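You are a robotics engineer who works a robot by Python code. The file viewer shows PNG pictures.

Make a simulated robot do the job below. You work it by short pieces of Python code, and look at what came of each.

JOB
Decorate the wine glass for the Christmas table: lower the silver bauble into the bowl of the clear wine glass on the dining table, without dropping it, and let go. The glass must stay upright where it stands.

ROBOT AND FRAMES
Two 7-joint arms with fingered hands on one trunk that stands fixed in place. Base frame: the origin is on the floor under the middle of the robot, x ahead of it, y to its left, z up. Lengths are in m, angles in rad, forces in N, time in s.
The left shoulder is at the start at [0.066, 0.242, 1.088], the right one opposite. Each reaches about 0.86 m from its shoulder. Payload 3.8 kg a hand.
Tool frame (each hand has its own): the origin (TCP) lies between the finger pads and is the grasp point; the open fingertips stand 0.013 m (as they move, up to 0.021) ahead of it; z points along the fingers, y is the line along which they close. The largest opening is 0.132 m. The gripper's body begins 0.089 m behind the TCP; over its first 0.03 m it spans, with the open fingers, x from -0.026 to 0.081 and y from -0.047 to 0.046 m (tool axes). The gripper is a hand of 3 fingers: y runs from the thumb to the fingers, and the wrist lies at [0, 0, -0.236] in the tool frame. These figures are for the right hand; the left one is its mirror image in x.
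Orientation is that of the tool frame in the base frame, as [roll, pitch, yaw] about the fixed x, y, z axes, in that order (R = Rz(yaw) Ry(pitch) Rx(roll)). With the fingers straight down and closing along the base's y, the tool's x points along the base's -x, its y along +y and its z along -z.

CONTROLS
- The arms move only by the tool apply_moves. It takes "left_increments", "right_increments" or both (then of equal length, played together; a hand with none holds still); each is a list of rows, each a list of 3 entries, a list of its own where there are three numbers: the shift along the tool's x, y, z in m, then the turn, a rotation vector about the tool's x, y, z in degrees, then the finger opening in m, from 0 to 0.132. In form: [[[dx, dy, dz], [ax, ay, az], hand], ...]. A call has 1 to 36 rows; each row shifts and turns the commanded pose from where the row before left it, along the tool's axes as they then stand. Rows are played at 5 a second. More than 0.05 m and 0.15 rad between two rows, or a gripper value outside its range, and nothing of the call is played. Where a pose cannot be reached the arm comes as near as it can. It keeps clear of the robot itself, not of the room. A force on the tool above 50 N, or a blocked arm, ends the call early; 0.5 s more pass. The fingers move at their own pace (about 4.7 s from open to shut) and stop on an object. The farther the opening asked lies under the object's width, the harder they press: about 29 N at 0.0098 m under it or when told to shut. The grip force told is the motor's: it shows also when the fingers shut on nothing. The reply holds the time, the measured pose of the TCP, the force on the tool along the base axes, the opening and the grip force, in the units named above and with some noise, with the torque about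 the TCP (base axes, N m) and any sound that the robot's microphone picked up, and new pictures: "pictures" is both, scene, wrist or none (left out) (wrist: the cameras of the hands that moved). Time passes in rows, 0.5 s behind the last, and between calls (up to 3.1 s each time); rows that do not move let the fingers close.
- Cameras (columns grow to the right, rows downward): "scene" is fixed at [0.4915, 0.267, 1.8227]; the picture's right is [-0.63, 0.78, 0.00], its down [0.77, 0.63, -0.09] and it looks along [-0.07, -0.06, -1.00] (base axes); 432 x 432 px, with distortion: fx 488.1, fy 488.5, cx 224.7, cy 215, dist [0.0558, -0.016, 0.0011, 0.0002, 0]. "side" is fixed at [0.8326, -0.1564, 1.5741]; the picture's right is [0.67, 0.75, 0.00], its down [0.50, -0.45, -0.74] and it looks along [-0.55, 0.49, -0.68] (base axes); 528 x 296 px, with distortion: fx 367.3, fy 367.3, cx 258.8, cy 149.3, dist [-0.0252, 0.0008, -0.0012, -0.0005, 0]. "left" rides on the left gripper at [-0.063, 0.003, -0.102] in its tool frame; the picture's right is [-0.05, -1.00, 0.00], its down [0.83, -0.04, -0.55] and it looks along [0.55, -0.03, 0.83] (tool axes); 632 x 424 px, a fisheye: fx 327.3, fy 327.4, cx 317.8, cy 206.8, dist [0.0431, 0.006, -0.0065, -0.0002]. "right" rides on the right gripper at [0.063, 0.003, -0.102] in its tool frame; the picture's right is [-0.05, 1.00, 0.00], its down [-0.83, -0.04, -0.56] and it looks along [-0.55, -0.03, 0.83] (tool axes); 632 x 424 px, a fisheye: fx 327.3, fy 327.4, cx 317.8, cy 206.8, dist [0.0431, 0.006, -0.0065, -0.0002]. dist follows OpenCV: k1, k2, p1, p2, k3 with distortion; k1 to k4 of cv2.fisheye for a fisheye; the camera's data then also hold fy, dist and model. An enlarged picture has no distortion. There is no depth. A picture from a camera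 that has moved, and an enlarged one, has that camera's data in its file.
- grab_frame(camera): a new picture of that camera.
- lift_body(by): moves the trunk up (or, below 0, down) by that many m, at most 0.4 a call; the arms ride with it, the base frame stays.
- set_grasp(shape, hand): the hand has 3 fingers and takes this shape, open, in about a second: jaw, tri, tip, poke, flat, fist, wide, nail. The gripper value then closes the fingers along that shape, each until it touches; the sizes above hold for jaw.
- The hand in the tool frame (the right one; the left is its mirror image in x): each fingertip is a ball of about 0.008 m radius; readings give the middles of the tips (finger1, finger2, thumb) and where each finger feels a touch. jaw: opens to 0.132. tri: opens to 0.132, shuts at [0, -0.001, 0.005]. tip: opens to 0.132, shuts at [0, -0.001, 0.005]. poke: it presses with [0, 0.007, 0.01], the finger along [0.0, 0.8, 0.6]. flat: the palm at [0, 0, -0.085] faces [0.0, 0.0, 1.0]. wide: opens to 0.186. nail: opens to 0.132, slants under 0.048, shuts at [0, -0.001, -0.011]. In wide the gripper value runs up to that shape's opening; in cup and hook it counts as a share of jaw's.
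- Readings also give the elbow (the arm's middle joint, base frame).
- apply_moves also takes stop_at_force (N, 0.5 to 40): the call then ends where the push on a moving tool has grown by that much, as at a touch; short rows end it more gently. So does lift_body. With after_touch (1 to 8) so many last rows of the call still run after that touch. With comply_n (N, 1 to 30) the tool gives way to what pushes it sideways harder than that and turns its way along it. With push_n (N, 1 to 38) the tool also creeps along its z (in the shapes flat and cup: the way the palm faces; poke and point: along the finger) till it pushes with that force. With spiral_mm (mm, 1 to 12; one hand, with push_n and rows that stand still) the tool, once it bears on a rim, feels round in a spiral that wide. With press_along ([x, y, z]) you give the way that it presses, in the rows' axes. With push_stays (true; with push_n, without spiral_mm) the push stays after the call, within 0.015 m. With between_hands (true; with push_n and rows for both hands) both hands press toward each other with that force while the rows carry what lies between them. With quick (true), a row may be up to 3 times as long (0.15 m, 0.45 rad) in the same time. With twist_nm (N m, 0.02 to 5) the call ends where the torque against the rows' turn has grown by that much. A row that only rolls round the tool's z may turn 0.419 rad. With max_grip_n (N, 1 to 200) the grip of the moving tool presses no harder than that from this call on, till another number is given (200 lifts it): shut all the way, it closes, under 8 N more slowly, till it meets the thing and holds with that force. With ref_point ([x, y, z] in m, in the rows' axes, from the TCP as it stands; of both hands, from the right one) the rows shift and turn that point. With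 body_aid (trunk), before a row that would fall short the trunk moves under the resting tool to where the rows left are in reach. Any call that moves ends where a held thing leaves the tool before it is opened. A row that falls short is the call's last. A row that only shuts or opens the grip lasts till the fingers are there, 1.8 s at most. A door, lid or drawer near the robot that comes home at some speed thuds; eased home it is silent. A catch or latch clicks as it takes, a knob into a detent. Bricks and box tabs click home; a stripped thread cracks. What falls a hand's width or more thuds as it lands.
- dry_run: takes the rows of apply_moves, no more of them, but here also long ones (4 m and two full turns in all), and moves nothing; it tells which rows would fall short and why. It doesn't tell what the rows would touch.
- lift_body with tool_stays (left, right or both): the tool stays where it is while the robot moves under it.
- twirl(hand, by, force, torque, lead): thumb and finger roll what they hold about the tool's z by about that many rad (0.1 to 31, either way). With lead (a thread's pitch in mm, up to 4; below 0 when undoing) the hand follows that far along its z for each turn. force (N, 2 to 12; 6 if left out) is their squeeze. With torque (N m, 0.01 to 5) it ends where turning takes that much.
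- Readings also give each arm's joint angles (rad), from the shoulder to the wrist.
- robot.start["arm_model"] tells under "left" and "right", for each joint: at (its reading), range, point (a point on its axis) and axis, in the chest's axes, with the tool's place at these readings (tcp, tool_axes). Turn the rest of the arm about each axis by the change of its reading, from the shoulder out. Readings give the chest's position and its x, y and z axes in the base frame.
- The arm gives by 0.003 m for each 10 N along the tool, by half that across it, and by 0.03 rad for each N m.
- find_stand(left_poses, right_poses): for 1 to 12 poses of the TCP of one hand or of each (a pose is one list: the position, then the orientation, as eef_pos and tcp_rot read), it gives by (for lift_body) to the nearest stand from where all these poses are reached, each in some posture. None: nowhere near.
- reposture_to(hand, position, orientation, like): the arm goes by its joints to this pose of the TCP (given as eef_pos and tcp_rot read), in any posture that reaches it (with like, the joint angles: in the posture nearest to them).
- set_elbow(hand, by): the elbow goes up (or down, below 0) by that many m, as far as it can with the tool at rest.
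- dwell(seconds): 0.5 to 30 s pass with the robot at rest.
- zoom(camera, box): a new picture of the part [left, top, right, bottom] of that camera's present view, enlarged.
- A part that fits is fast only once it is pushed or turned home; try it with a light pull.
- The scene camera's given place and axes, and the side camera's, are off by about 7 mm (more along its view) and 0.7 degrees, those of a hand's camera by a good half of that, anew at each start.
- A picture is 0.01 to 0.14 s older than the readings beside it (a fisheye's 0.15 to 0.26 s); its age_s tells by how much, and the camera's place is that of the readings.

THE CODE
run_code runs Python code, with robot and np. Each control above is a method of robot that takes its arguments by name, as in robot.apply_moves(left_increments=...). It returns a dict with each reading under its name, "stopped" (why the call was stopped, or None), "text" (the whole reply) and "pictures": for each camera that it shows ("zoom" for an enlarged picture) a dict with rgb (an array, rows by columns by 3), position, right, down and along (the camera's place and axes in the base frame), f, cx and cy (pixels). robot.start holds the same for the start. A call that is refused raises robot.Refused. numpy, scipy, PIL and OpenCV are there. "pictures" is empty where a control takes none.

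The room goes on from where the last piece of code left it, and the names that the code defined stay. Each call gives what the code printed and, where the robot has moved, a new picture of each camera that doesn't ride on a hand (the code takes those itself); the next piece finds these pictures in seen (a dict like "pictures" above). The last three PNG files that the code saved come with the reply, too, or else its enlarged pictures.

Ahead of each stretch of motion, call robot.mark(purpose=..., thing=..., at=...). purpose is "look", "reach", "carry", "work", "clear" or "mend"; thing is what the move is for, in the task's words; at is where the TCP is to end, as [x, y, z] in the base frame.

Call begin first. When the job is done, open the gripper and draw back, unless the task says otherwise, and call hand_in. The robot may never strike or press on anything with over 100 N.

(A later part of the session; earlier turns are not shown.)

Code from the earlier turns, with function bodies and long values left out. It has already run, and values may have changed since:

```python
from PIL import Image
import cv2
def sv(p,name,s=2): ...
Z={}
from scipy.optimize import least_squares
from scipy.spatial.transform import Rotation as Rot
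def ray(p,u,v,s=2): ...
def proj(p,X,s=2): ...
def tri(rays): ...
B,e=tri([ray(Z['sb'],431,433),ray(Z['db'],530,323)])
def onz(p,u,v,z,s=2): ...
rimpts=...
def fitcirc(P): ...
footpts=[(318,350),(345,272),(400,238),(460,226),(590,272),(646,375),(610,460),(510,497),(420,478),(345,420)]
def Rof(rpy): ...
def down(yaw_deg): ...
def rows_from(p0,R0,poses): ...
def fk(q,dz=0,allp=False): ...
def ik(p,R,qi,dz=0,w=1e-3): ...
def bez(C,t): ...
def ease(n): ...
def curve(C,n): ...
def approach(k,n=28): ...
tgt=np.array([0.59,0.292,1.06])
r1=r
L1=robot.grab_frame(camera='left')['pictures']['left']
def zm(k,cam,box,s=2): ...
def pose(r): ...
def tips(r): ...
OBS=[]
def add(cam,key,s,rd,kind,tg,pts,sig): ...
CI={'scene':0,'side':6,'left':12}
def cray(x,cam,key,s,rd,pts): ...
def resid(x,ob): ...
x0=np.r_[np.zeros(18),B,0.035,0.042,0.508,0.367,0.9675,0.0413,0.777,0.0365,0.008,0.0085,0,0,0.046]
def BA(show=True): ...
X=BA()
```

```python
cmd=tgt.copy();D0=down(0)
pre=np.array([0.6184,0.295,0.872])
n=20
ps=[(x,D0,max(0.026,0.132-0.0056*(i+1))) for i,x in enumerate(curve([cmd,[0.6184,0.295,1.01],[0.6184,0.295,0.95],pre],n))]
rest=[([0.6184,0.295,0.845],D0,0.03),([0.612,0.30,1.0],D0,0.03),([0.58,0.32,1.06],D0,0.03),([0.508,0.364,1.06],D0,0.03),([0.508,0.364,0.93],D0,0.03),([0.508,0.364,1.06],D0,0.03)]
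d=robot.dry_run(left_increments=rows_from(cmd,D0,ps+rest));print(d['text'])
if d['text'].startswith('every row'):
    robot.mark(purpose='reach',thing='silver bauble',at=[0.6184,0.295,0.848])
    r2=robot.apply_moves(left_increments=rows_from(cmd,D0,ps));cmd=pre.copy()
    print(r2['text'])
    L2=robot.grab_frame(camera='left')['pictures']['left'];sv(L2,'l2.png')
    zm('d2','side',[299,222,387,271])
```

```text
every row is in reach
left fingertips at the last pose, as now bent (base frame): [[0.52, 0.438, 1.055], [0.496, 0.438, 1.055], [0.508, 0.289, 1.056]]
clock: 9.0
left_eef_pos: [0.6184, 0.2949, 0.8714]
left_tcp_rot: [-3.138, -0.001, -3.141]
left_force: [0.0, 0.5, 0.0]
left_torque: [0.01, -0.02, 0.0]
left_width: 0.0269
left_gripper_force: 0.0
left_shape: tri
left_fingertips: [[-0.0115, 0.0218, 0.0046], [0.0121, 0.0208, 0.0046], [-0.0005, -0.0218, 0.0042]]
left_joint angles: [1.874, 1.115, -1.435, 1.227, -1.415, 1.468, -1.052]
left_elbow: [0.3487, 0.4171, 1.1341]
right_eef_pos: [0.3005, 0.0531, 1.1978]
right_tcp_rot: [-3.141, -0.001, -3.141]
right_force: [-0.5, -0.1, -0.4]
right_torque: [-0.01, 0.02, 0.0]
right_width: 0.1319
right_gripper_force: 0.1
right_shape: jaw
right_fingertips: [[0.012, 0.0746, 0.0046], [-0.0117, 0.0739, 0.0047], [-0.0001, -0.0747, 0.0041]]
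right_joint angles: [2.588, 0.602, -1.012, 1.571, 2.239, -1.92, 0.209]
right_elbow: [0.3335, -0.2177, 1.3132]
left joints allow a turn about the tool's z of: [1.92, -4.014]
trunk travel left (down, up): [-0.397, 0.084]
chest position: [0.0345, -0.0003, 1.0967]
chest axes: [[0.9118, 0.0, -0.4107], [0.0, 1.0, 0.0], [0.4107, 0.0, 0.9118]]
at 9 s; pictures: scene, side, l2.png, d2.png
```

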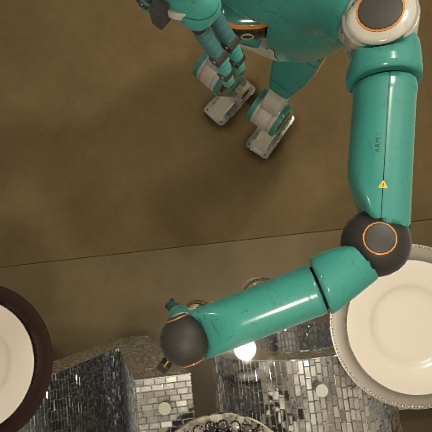

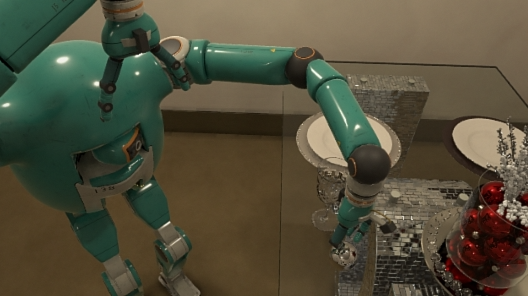

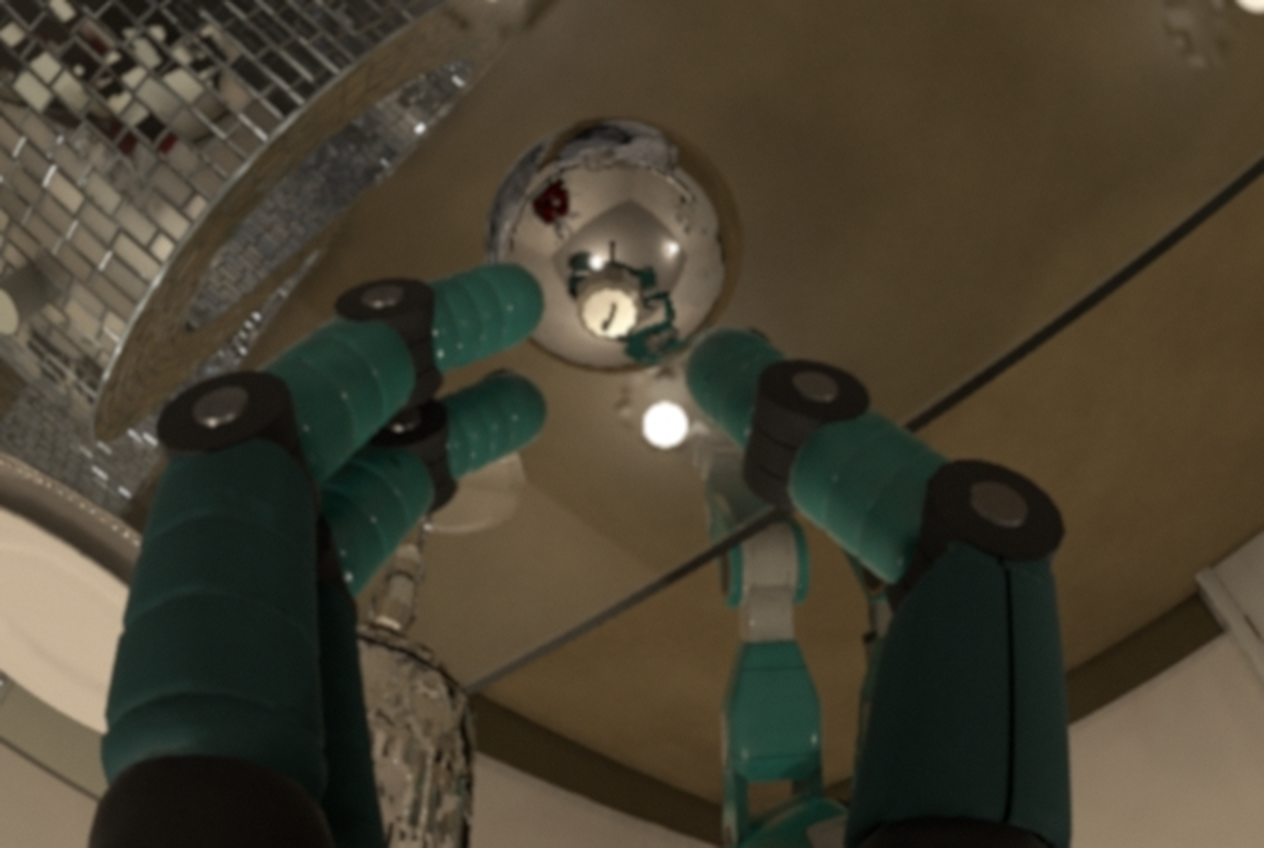

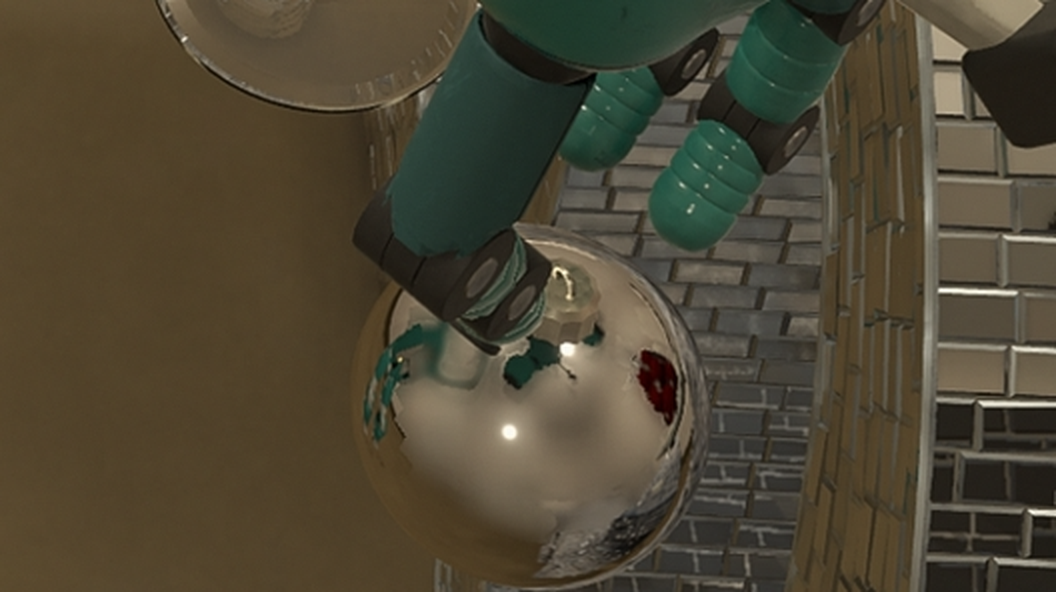

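```python
zm('l2b','left',[225,50,400,225]);zm('l2f','left',[60,110,280,330],1);zm('l2t','left',[335,130,545,340],1)
def fray(p,u,v,s=2):
    u=(u+0.5)/s-0.5; v=(v+0.5)/s-0.5
    K=np.array([[p['f'],0,p['cx']],[0,p['fy'],p['cy']],[0,0,1]])
    a=cv2.fisheye.undistortPoints(np.array([[[u,v]]],float),K,np.array(p['dist']))[0,0]
    d=p['along']+p['right']*a[0]+p['down']*a[1];return p['position'],d/np.linalg.norm(d)
def toolray(o,d,rd):
    p,R=pose(rd);return R.inv().apply(o-p)+X[12:15],Rot.from_rotvec(X[15:18]).apply(R.inv().apply(d))
def onx(pic,rd,u,v,x):
    o,d=toolray(*fray(pic,u,v),rd);return o+d*(x-o[0])/d[0]
print('narrow');print('f1',onx(L2,r2,381,296,-0.0205),onx(L2,r2,220,405,-0.0215),'tip',onx(L2,r2,503,303,-0.0115))
print('f2',onx(L2,r2,402,421,0.0035))
print('th',onx(L2,r2,815,386,-0.010),onx(L2,r2,998,503,-0.011),'tip',onx(L2,r2,730,371,0))
print('open');print('f1',onx(L1,r1,186,314,-0.0205),onx(L1,r1,127,429,-0.0215))
print('th',onx(L1,r1,1033,402,-0.010),onx(L1,r1,1062,525,-0.011))
```

```text
narrow
f1 [-0.0205  0.038  -0.0122] [-0.0215  0.0477 -0.0442] tip [-0.0115  0.0224  0.0053]
f2 [ 0.0035  0.0383 -0.011 ]
th [-0.01   -0.0289 -0.0164] [-0.011  -0.0473 -0.0444] tip [ 0.     -0.0195  0.0042]
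open
f1 [-0.0205  0.069  -0.0183] [-0.0215  0.0572 -0.0496]
th [-0.01   -0.0692 -0.0176] [-0.011  -0.0559 -0.0485]
at 9 s; pictures: l2b.png, l2f.png, l2t.png
```

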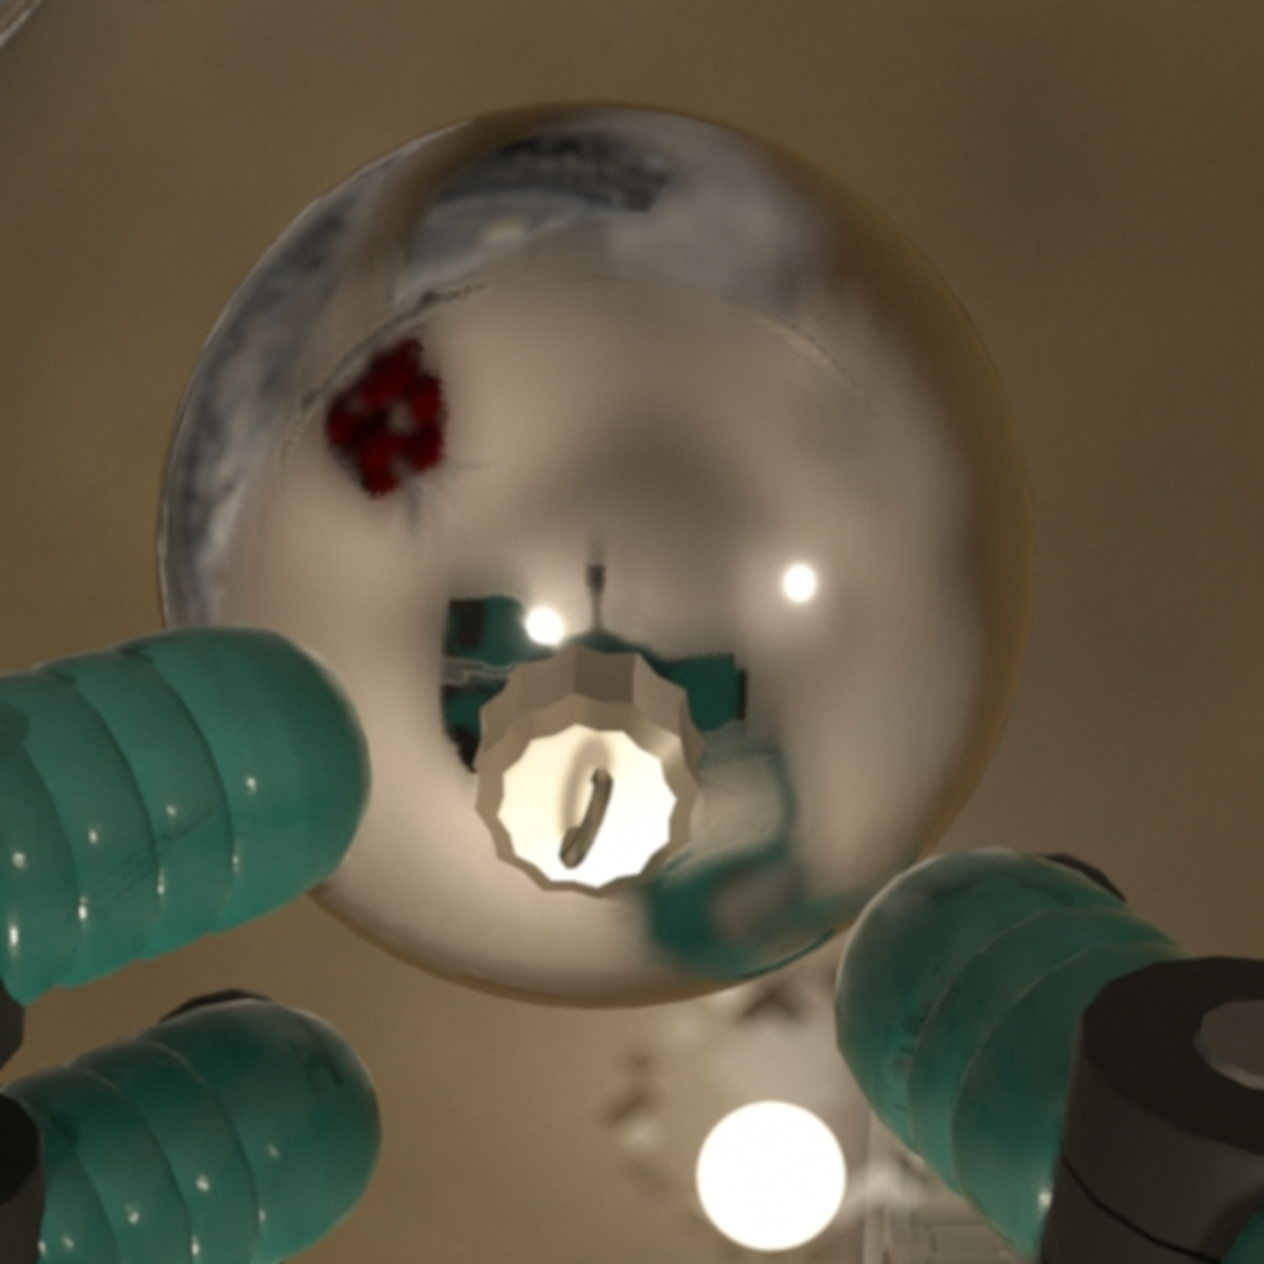

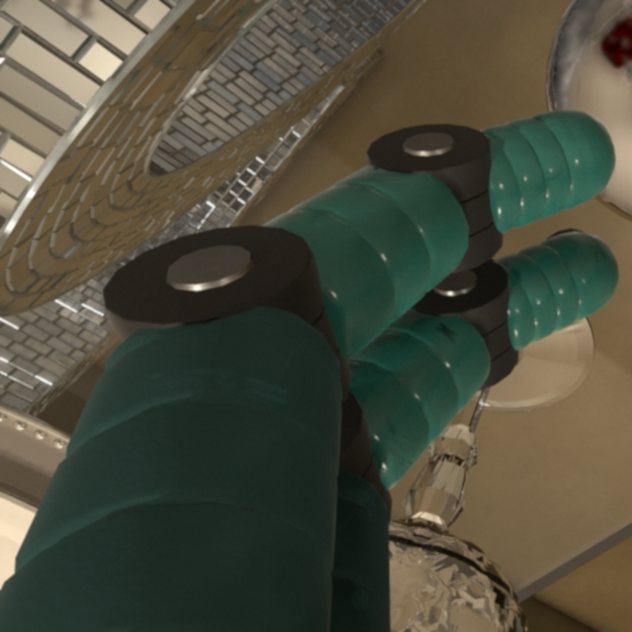

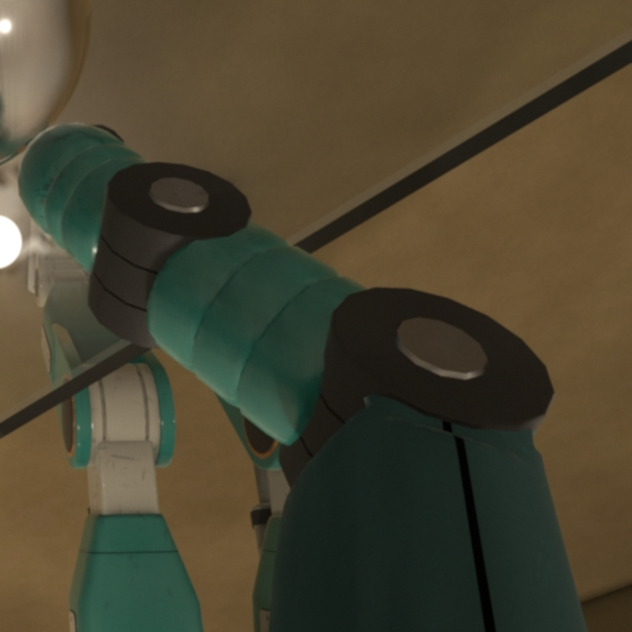

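```python
add('left','l2b',2,r2,'ball',0,[(595,100),(440,127),(300,218),(205,345),(157,540),(162,620),(320,905),(440,978),(600,1009),(760,978),(900,876),(990,735),(1034,545),(990,355),(880,205),(750,128)],.0003)
add('left','l2b',2,r2,'cap',0,[(587,805)],.0002)
add('left','l2b',2,r2,'tip',0,[(230,626),(295,643),(345,690),(371,770),(355,835),(320,882)],.0005)
add('left','l2b',2,r2,'tip',1,[(260,1000),(320,1018),(362,1062),(381,1125),(362,1190),(325,1235)],.0005)
add('left','l2b',2,r2,'tip',2,[(836,1000),(850,930),(895,877),(945,853),(990,847),(1040,856)],.0005)
add('side','d2',2,r2,'tip',0,[(649,205),(657,232),(675,247),(695,251),(718,242),(733,225)],.0005)
add('side','d2',2,r2,'tip',1,[(562,158),(577,168),(595,171),(615,165),(629,151)],.0005)
X=BA()
from PIL import ImageDraw
def cproj(x,cam,key,s,rd,P):
    c=x[CI[cam]:CI[cam]+6];dt,dr=c[:3],c[3:]
    if cam=='left':
        _,R=pose(rd);dt=R.apply(dt);dr=R.apply(dr)
    o=Z[key]['position']
    return proj(Z[key],o+Rot.from_rotvec(dr).inv().apply(np.atleast_2d(P)-o-dt),s)
def campos(x,cam,key,rd): return cray(x,cam,key,1,rd,[(0,0)])[0]
def sph(o,c,r,n=48):
    d=c-o;L=np.linalg.norm(d);d/=L;a=np.cross(d,[1,0,0]);a/=np.linalg.norm(a);b=np.cross(d,a);t=np.linspace(0,2*np.pi,n,endpoint=False)
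    return c-d*r*r/L+r*np.sqrt(1-r*r/L/L)*(np.outer(np.cos(t),a)+np.outer(np.sin(t),b))
def circ(c,r,n=48):
    t=np.linspace(0,2*np.pi,n,endpoint=False);return np.array(c)+r*np.c_[np.cos(t),np.sin(t),0*t]
def overlay(cam,key,s,rd,ball,out):
    im=Image.open(key+'.png').convert('RGB');dr=ImageDraw.Draw(im);o=campos(X,cam,key,rd)
    sets=[(sph(o,ball,X[21]),'red'),(circ([*X[23:26]],X[26]),'cyan'),(circ([*X[23:25],X[27]],X[28]),'cyan'),(circ(ball+[0,0,X[22]],0.006,12),'blue')]+[(sph(o,t,X[30 if i==2 else 29],20),'yellow') for i,t in enumerate(tips(rd))]
    for P,c in sets:
        for u,v in cproj(X,cam,key,s,rd,P): dr.ellipse([u-1.5,v-1.5,u+1.5,v+1.5],fill=c)
    im.save(out)
overlay('left','l2b',2,r2,X[18:21].copy(),'o1.png');overlay('side','d2',2,r2,X[18:21].copy(),'o2.png')
```

```text
cams [[ 0.0071  0.0046 -0.009  -0.0039  0.0026 -0.0045]
 [ 0.0004  0.0037 -0.0074 -0.003  -0.0018  0.0079]
 [ 0.0025 -0.0047  0.0015  0.0043  0.0097 -0.0007]]
ball [0.6189 0.2972 0.8046 0.0344 0.0417] [0.0003 0.0003 0.0006 0.0001 0.0004]
glass [0.5093 0.3652 0.9627 0.041  0.7721 0.0363] [0.0005 0.0005 0.0007 0.0002 0.0011 0.0002]
tipr [0.0078 0.0085] held [0.    0.    0.046] [0.02 0.02 0.02]
l1f tip 0 [-0.8 -0.3 -0.3 -0.3 -0.1  0.2  0.4]
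l1f tip 1 [-0.7 -0.4 -0.3 -0.1  0.3  0.4  0.7]
l1t tip 2 [-0.9 -1.  -0.7 -0.4  0.   0.4  0.5]
d1h tip 0 [-0.6 -0.5 -0.5 -0.6 -0.1]
d1h tip 1 [-0.8 -0.4 -0.2 -0.   0.3]
d1h tip 2 [-0.2  0.8  0.4  0.4]
s1t tipc 2 [ 2.2 -0.2  0.3]
l1b ball 0 [-0.1 -0.2  0.2  0.5 -0.2 -0.3 -0.3 -0.5  0.1 -0.1 -0.8  0.2 -0.1 -0.1]
sb ball 0 [-0.   0.1  0.1  0.  -0.2  0.3  0.3 -0.3]
db ball 0 [ 0.5  0.1 -0.  -0.1 -0.2  0.3 -1.   0.2]
l1g rim 0 [ 0.1 -0.  -0.4 -0.2  0.1  0.  -0.3  0.3  0.5  0.5  0.1  0.6  0.3  0.2]
sg rim 0 [-0.1 -0.   0.1 -0.2 -0.2  0.1 -0.3 -0.1]
dr rim 0 [-0.  -0.1 -0.   0.3  0.2 -0.9 -0.1 -0.1 -0.5 -0.3 -0.1  0.2  0.3]
l1g foot 0 [ 0.2  0.9  0.3  0.4  0.  -0.6 -0.3  0.2 -0.1]
df foot 0 [-0.5 -0.2 -0.4  0.2  0.1 -0.1  0.3  0.4 -0.1 -0.4]
sg foot 0 [-0.1  0.1  0.  -0.2 -0. ]
l1b cap 0 [ 0.2 -0.2 -0. ]
sb cap 0 [-0.   0.1 -0. ]
dc cap 0 [ 0.  -0.1 -0.1]
l2b ball 0 [ 0.1  0.1 -0.   0.   0.1  0.1  0.1  0.1  0.1  0.1 -0.4 -0.7 -0.   0.1
  0.3  0.2]
l2b cap 0 [ 0.1  0.1 -0. ]
l2b tip 0 [-0.3  0.1  0.3  0.4  0.3  0.2]
l2b tip 1 [ 0.3  0.1 -0.3 -0.6 -1.  -0.8]
l2b tip 2 [ 1.   0.8  0.3 -0.2 -0.6 -0.9]
d2 tip 0 [ 0.2  0.6  0.6  0.4 -0.1 -0. ]
d2 tip 1 [-0.2 -0.   0.1  0.3  0.4]
at 9 s; pictures: o1.png, o2.png
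```

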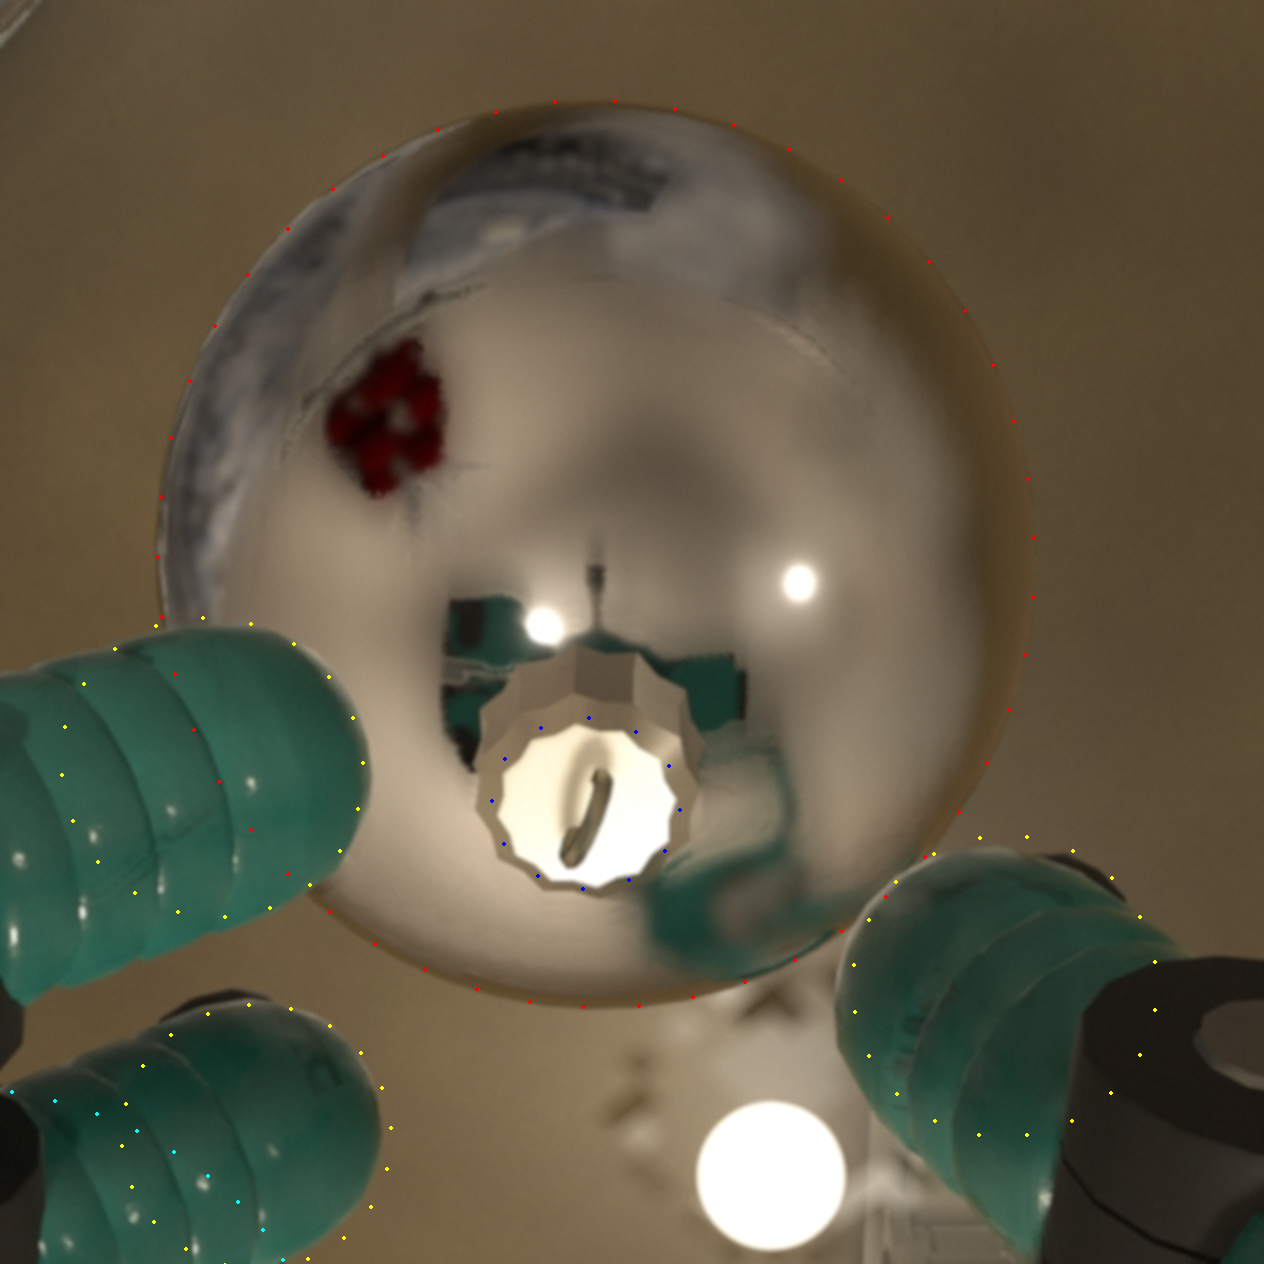

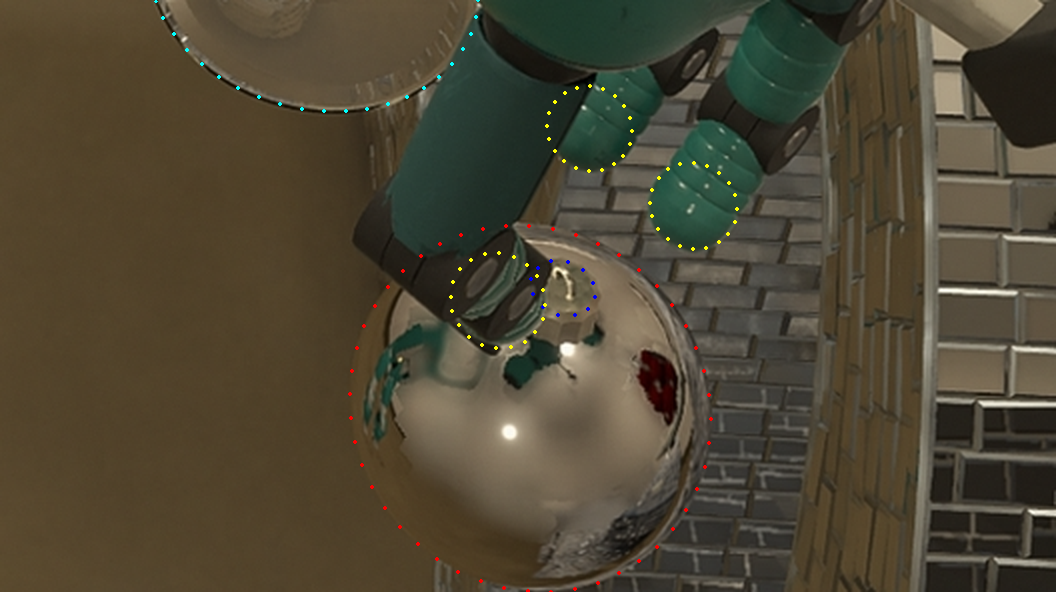

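```python
g=np.array([0.6189,0.294,0.8504])
ps=[(cmd+(g-cmd)*s,D0,w) for s,w in zip(ease(6),[0.026,0.022,0.022,0.018,0.018,0.018])]
robot.mark(purpose='reach',thing='silver bauble',at=list(map(float,g)))
r3=robot.apply_moves(left_increments=rows_from(cmd,D0,ps),max_grip_n=7);cmd=g.copy()
def show(r): print('\n'.join(l for l in r['text'].split('\n') if not l.startswith(('right','chest a','trunk'))), r['stopped'])
show(r3)
zm('l3b','left',[215,60,410,255]);zm('d3','side',[299,225,387,274])
overlay('left','l3b',2,r3,X[18:21].copy(),'o1.png');overlay('side','d3',2,r3,X[18:21].copy(),'o2.png')
```

```text
clock: 10.5
left_eef_pos: [0.6182, 0.2938, 0.85]
left_tcp_rot: [-3.138, -0.001, -3.141]
left_force: [0.2, -0.4, 1.7]
left_torque: [0.06, 0.0, -0.01]
left_width: 0.0172
left_gripper_force: 0.0
left_shape: tri
left_fingertips: [[-0.0121, 0.0175, 0.0052], [0.0119, 0.0184, 0.0054], [0.0002, -0.018, 0.0036]]
left_touch: [[-0.0071, 0.0166, 0.0151], [0.0073, 0.0154, 0.0152], -]
left_joint angles: [1.843, 1.1, -1.44, 1.22, -1.429, 1.433, -1.051]
left_elbow: [0.3495, 0.4158, 1.124]
left joints allow a turn about the tool's z of: [1.92, -4.014]
chest position: [0.0344, -0.0004, 1.0968] None
at 11 s; pictures: scene, side, d3.png, o1.png, o2.png
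```

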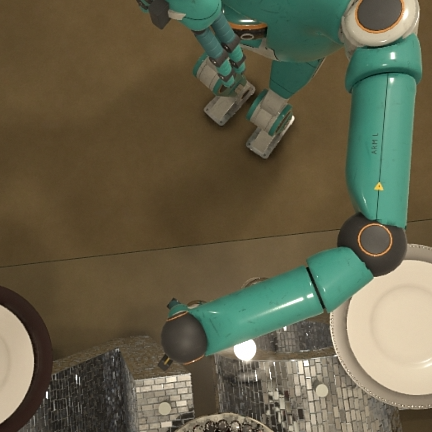

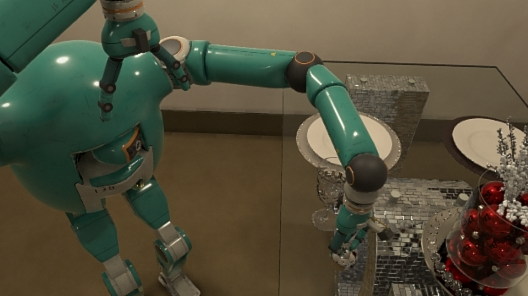

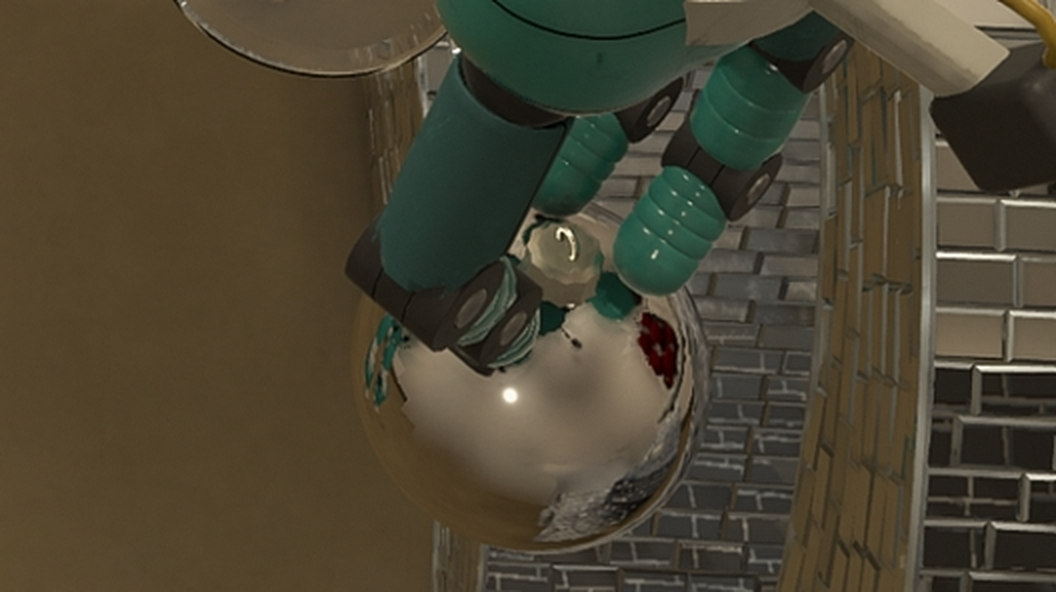

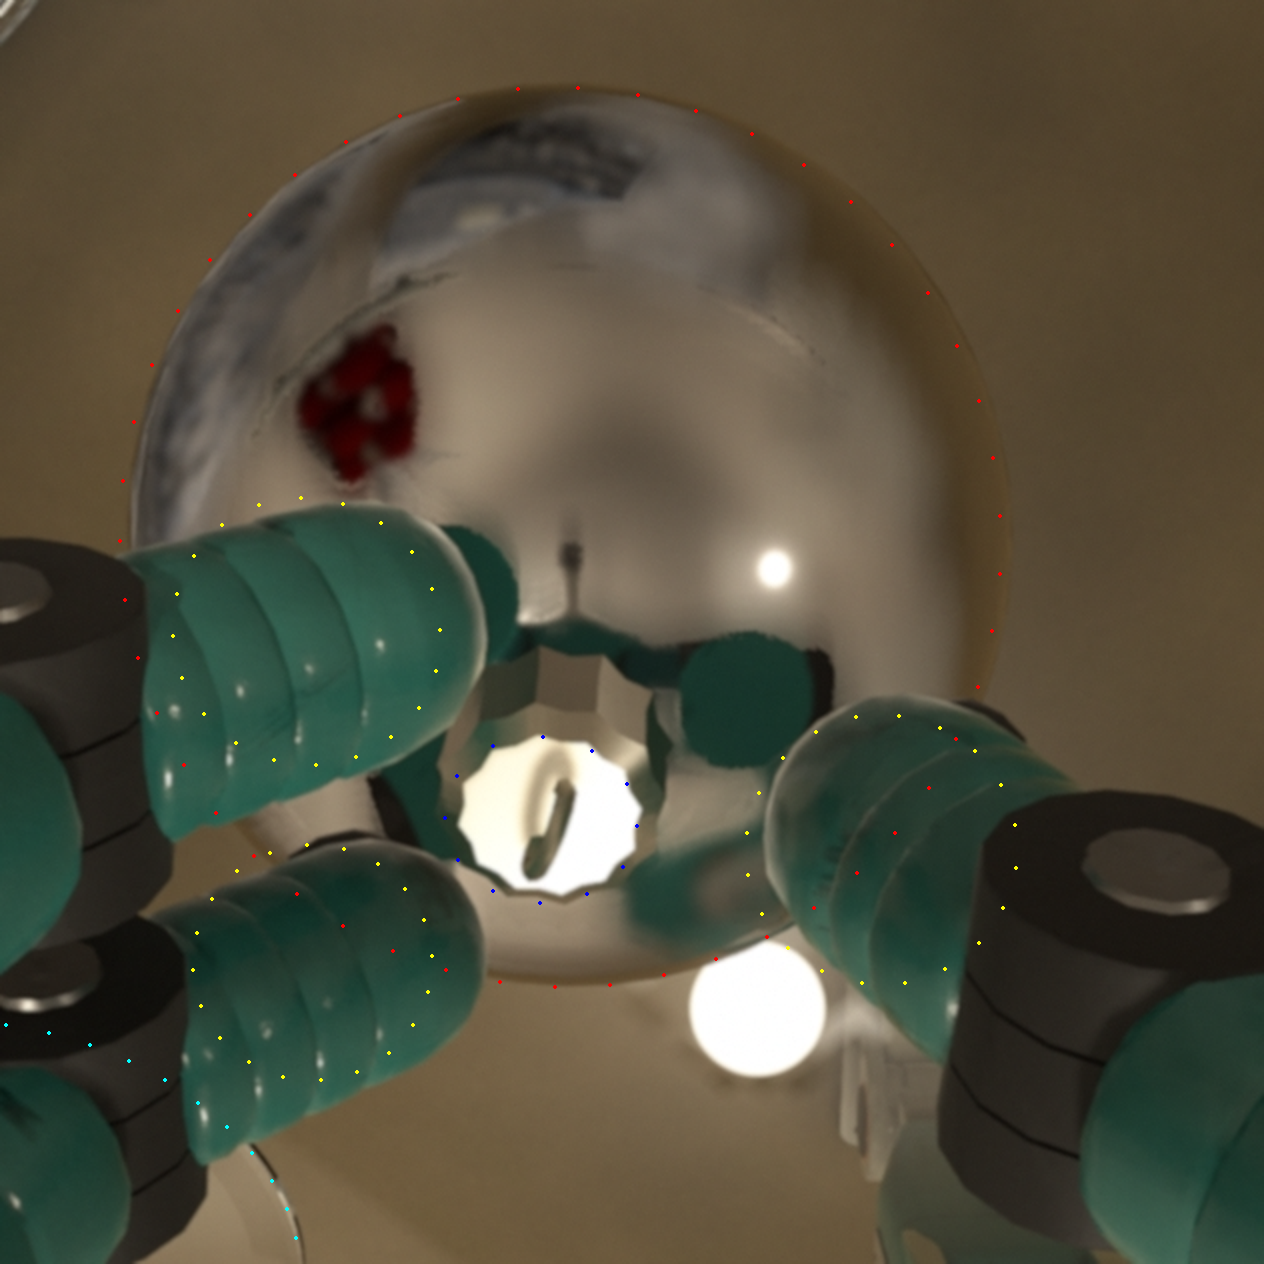

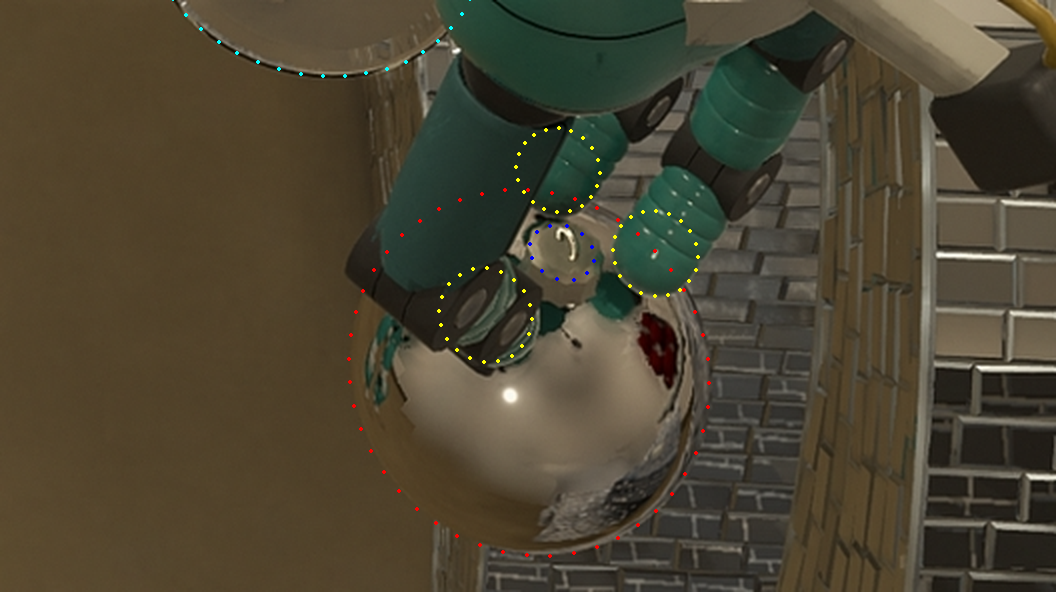

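```python
piv=cmd+D0.apply([0,-0.0127,0.004])
ps=[]
for a,w in zip((2,4.5,6,6,6,6),(0.018,0.018,0,0,0,0)):
    T=Rot.from_euler('x',a,degrees=True);ps.append((piv+T.apply(cmd-piv)+np.array([0.0004,0,0])*a/6,T*D0,w))
robot.mark(purpose='reach',thing='silver bauble',at=list(map(float,ps[-1][0])))
r4=robot.apply_moves(left_increments=rows_from(cmd,D0,ps),max_grip_n=7);cmd=ps[-1][0].copy();Rc=ps[-1][1]
show(r4);print(cmd)
zm('l4b','left',[215,60,410,255]);zm('d4','side',[299,225,387,274])
L4=robot.grab_frame(camera='left')['pictures']['left'];sv(L4,'l4.png')
```

```text
clock: 12.2
left_eef_pos: [0.6208, 0.293, 0.8507]
left_tcp_rot: [3.035, 0.003, -3.141]
left_force: [0.7, -0.5, 0.5]
left_mean force: [-0.17, 0.22, 0.43]
left_torque: [0.0, 0.02, -0.03]
left_width: 0.0017
left_gripper_force: 7.0
left_shape: tri
left_fingertips: [[-0.0127, 0.0083, 0.0057], [0.0116, 0.0077, 0.0053], [-0.0001, -0.0111, 0.0046]]
left_touch: [[-0.006, 0.0045, 0.0064], [0.0064, 0.0052, 0.0072], [-0.0005, -0.0052, 0.006]]
left_joint angles: [1.878, 1.063, -1.482, 1.241, -1.506, 1.47, -0.983]
left_elbow: [0.3556, 0.4068, 1.1285]
left joints allow a turn about the tool's z of: [1.92, -4.014]
chest position: [0.0344, -0.0003, 1.0967] None
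[0.6193 0.2935 0.8517]
at 12 s; pictures: scene, side, l4b.png, d4.png, l4.png
```

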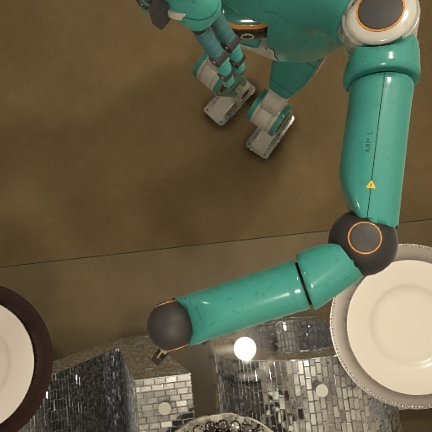

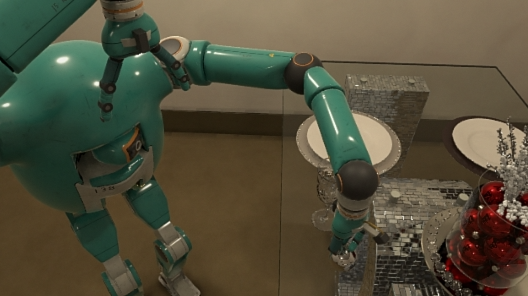

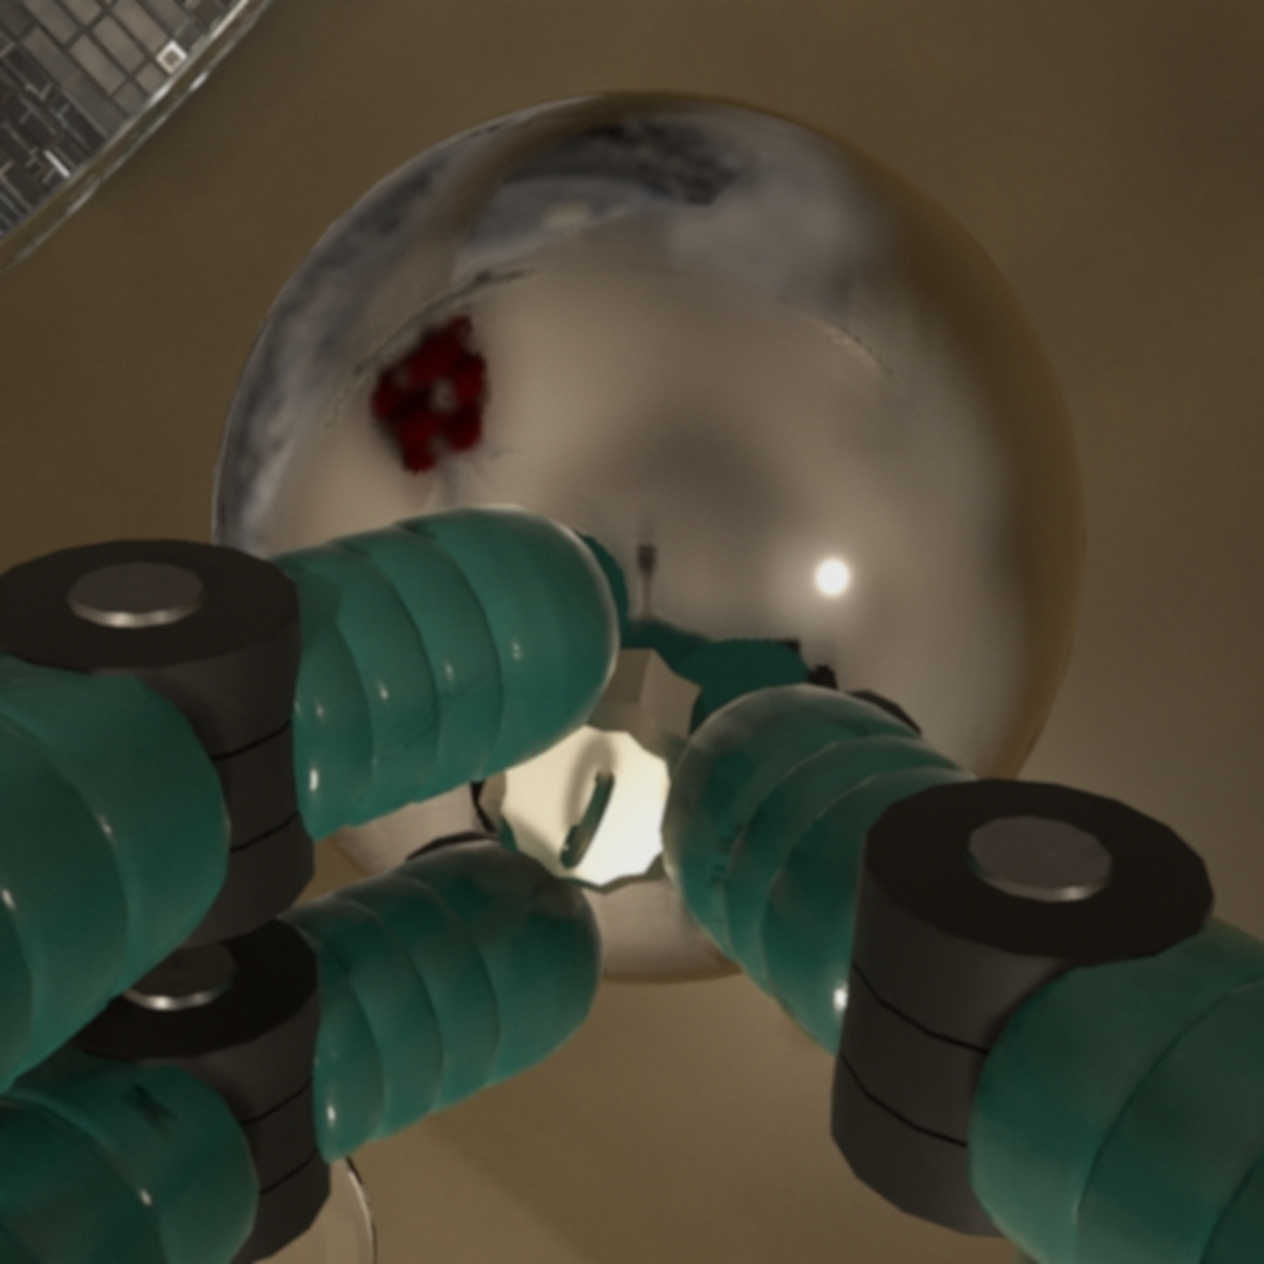

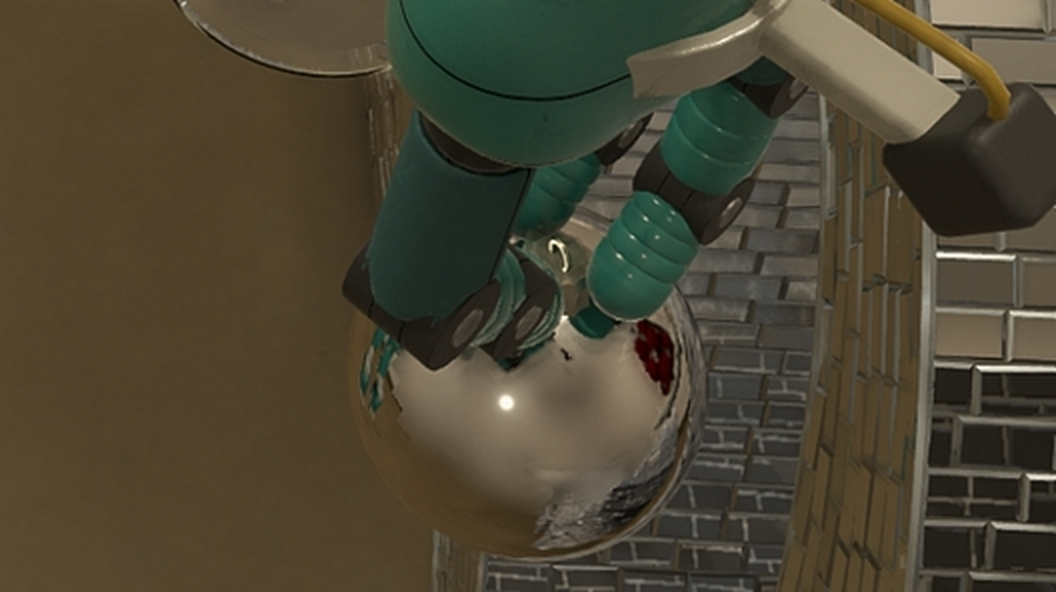

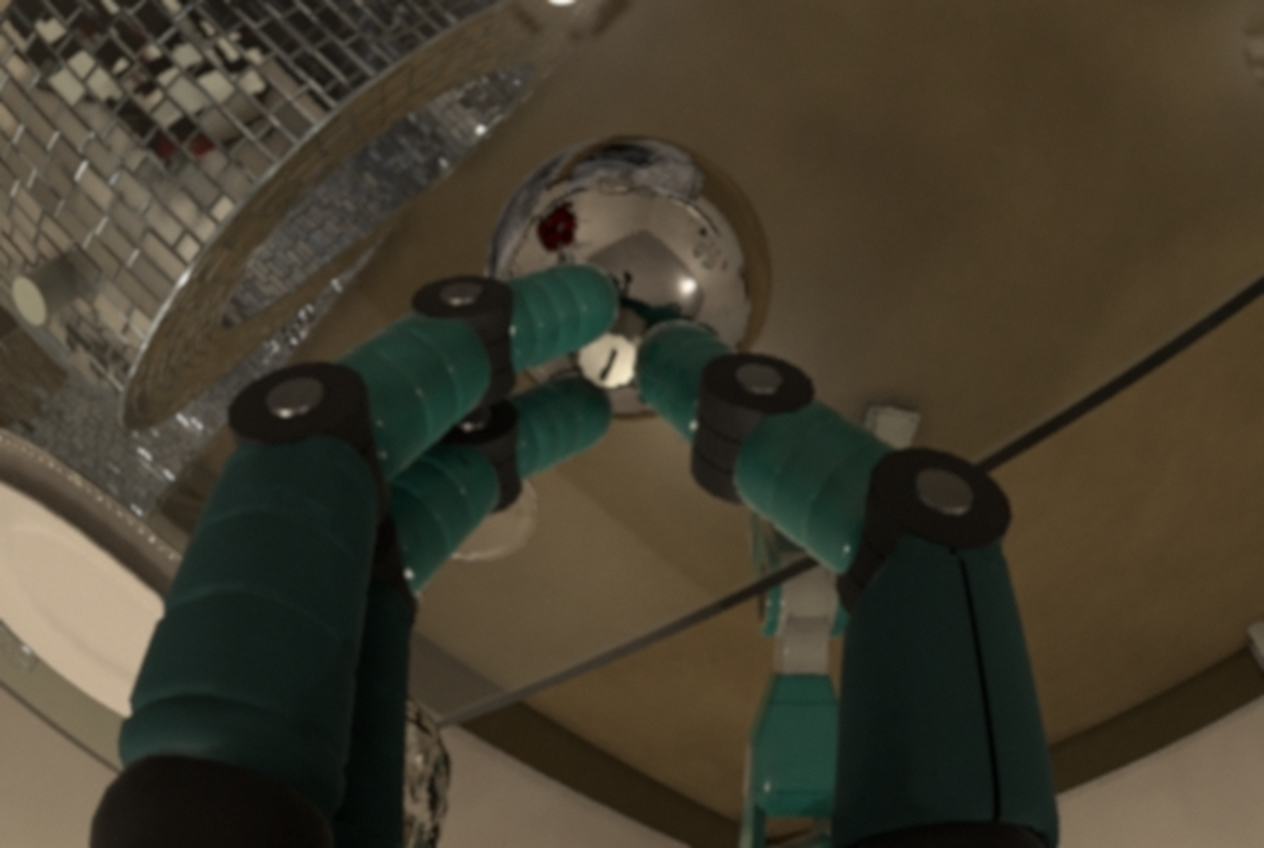

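```python
robot.mark(purpose='carry',thing='silver bauble',at=[0.509,0.363,0.948])
up=cmd+[0,0,0.02]
r5=robot.apply_moves(left_increments=rows_from(cmd,Rc,[(cmd+(up-cmd)*s,Rc,0) for s in (0.1,0.35,0.7,1)]));cmd=up.copy()
show(r5)
zm('l5b','left',[215,60,410,255]);zm('d5','side',[299,222,387,271])
```

```text
clock: 13.5
left_eef_pos: [0.6195, 0.2928, 0.8731]
left_tcp_rot: [3.036, 0.003, -3.141]
left_force: [0.6, -0.2, 0.5]
left_torque: [-0.01, -0.02, -0.02]
left_width: 0.0017
left_gripper_force: 7.2
left_shape: tri
left_fingertips: [[-0.0127, 0.0083, 0.0057], [0.0116, 0.0077, 0.0053], [-0.0001, -0.0111, 0.0046]]
left_touch: [[-0.006, 0.0048, 0.0054], [0.0071, 0.0051, 0.0072], [-0.0001, -0.0047, 0.0056]]
left_joint angles: [1.908, 1.077, -1.47, 1.244, -1.494, 1.508, -0.984]
left_elbow: [0.3516, 0.4037, 1.1359]
left joints allow a turn about the tool's z of: [1.92, -4.014]
chest position: [0.0345, -0.0003, 1.0967] None
at 13 s; pictures: scene, side, l5b.png, d5.png
```

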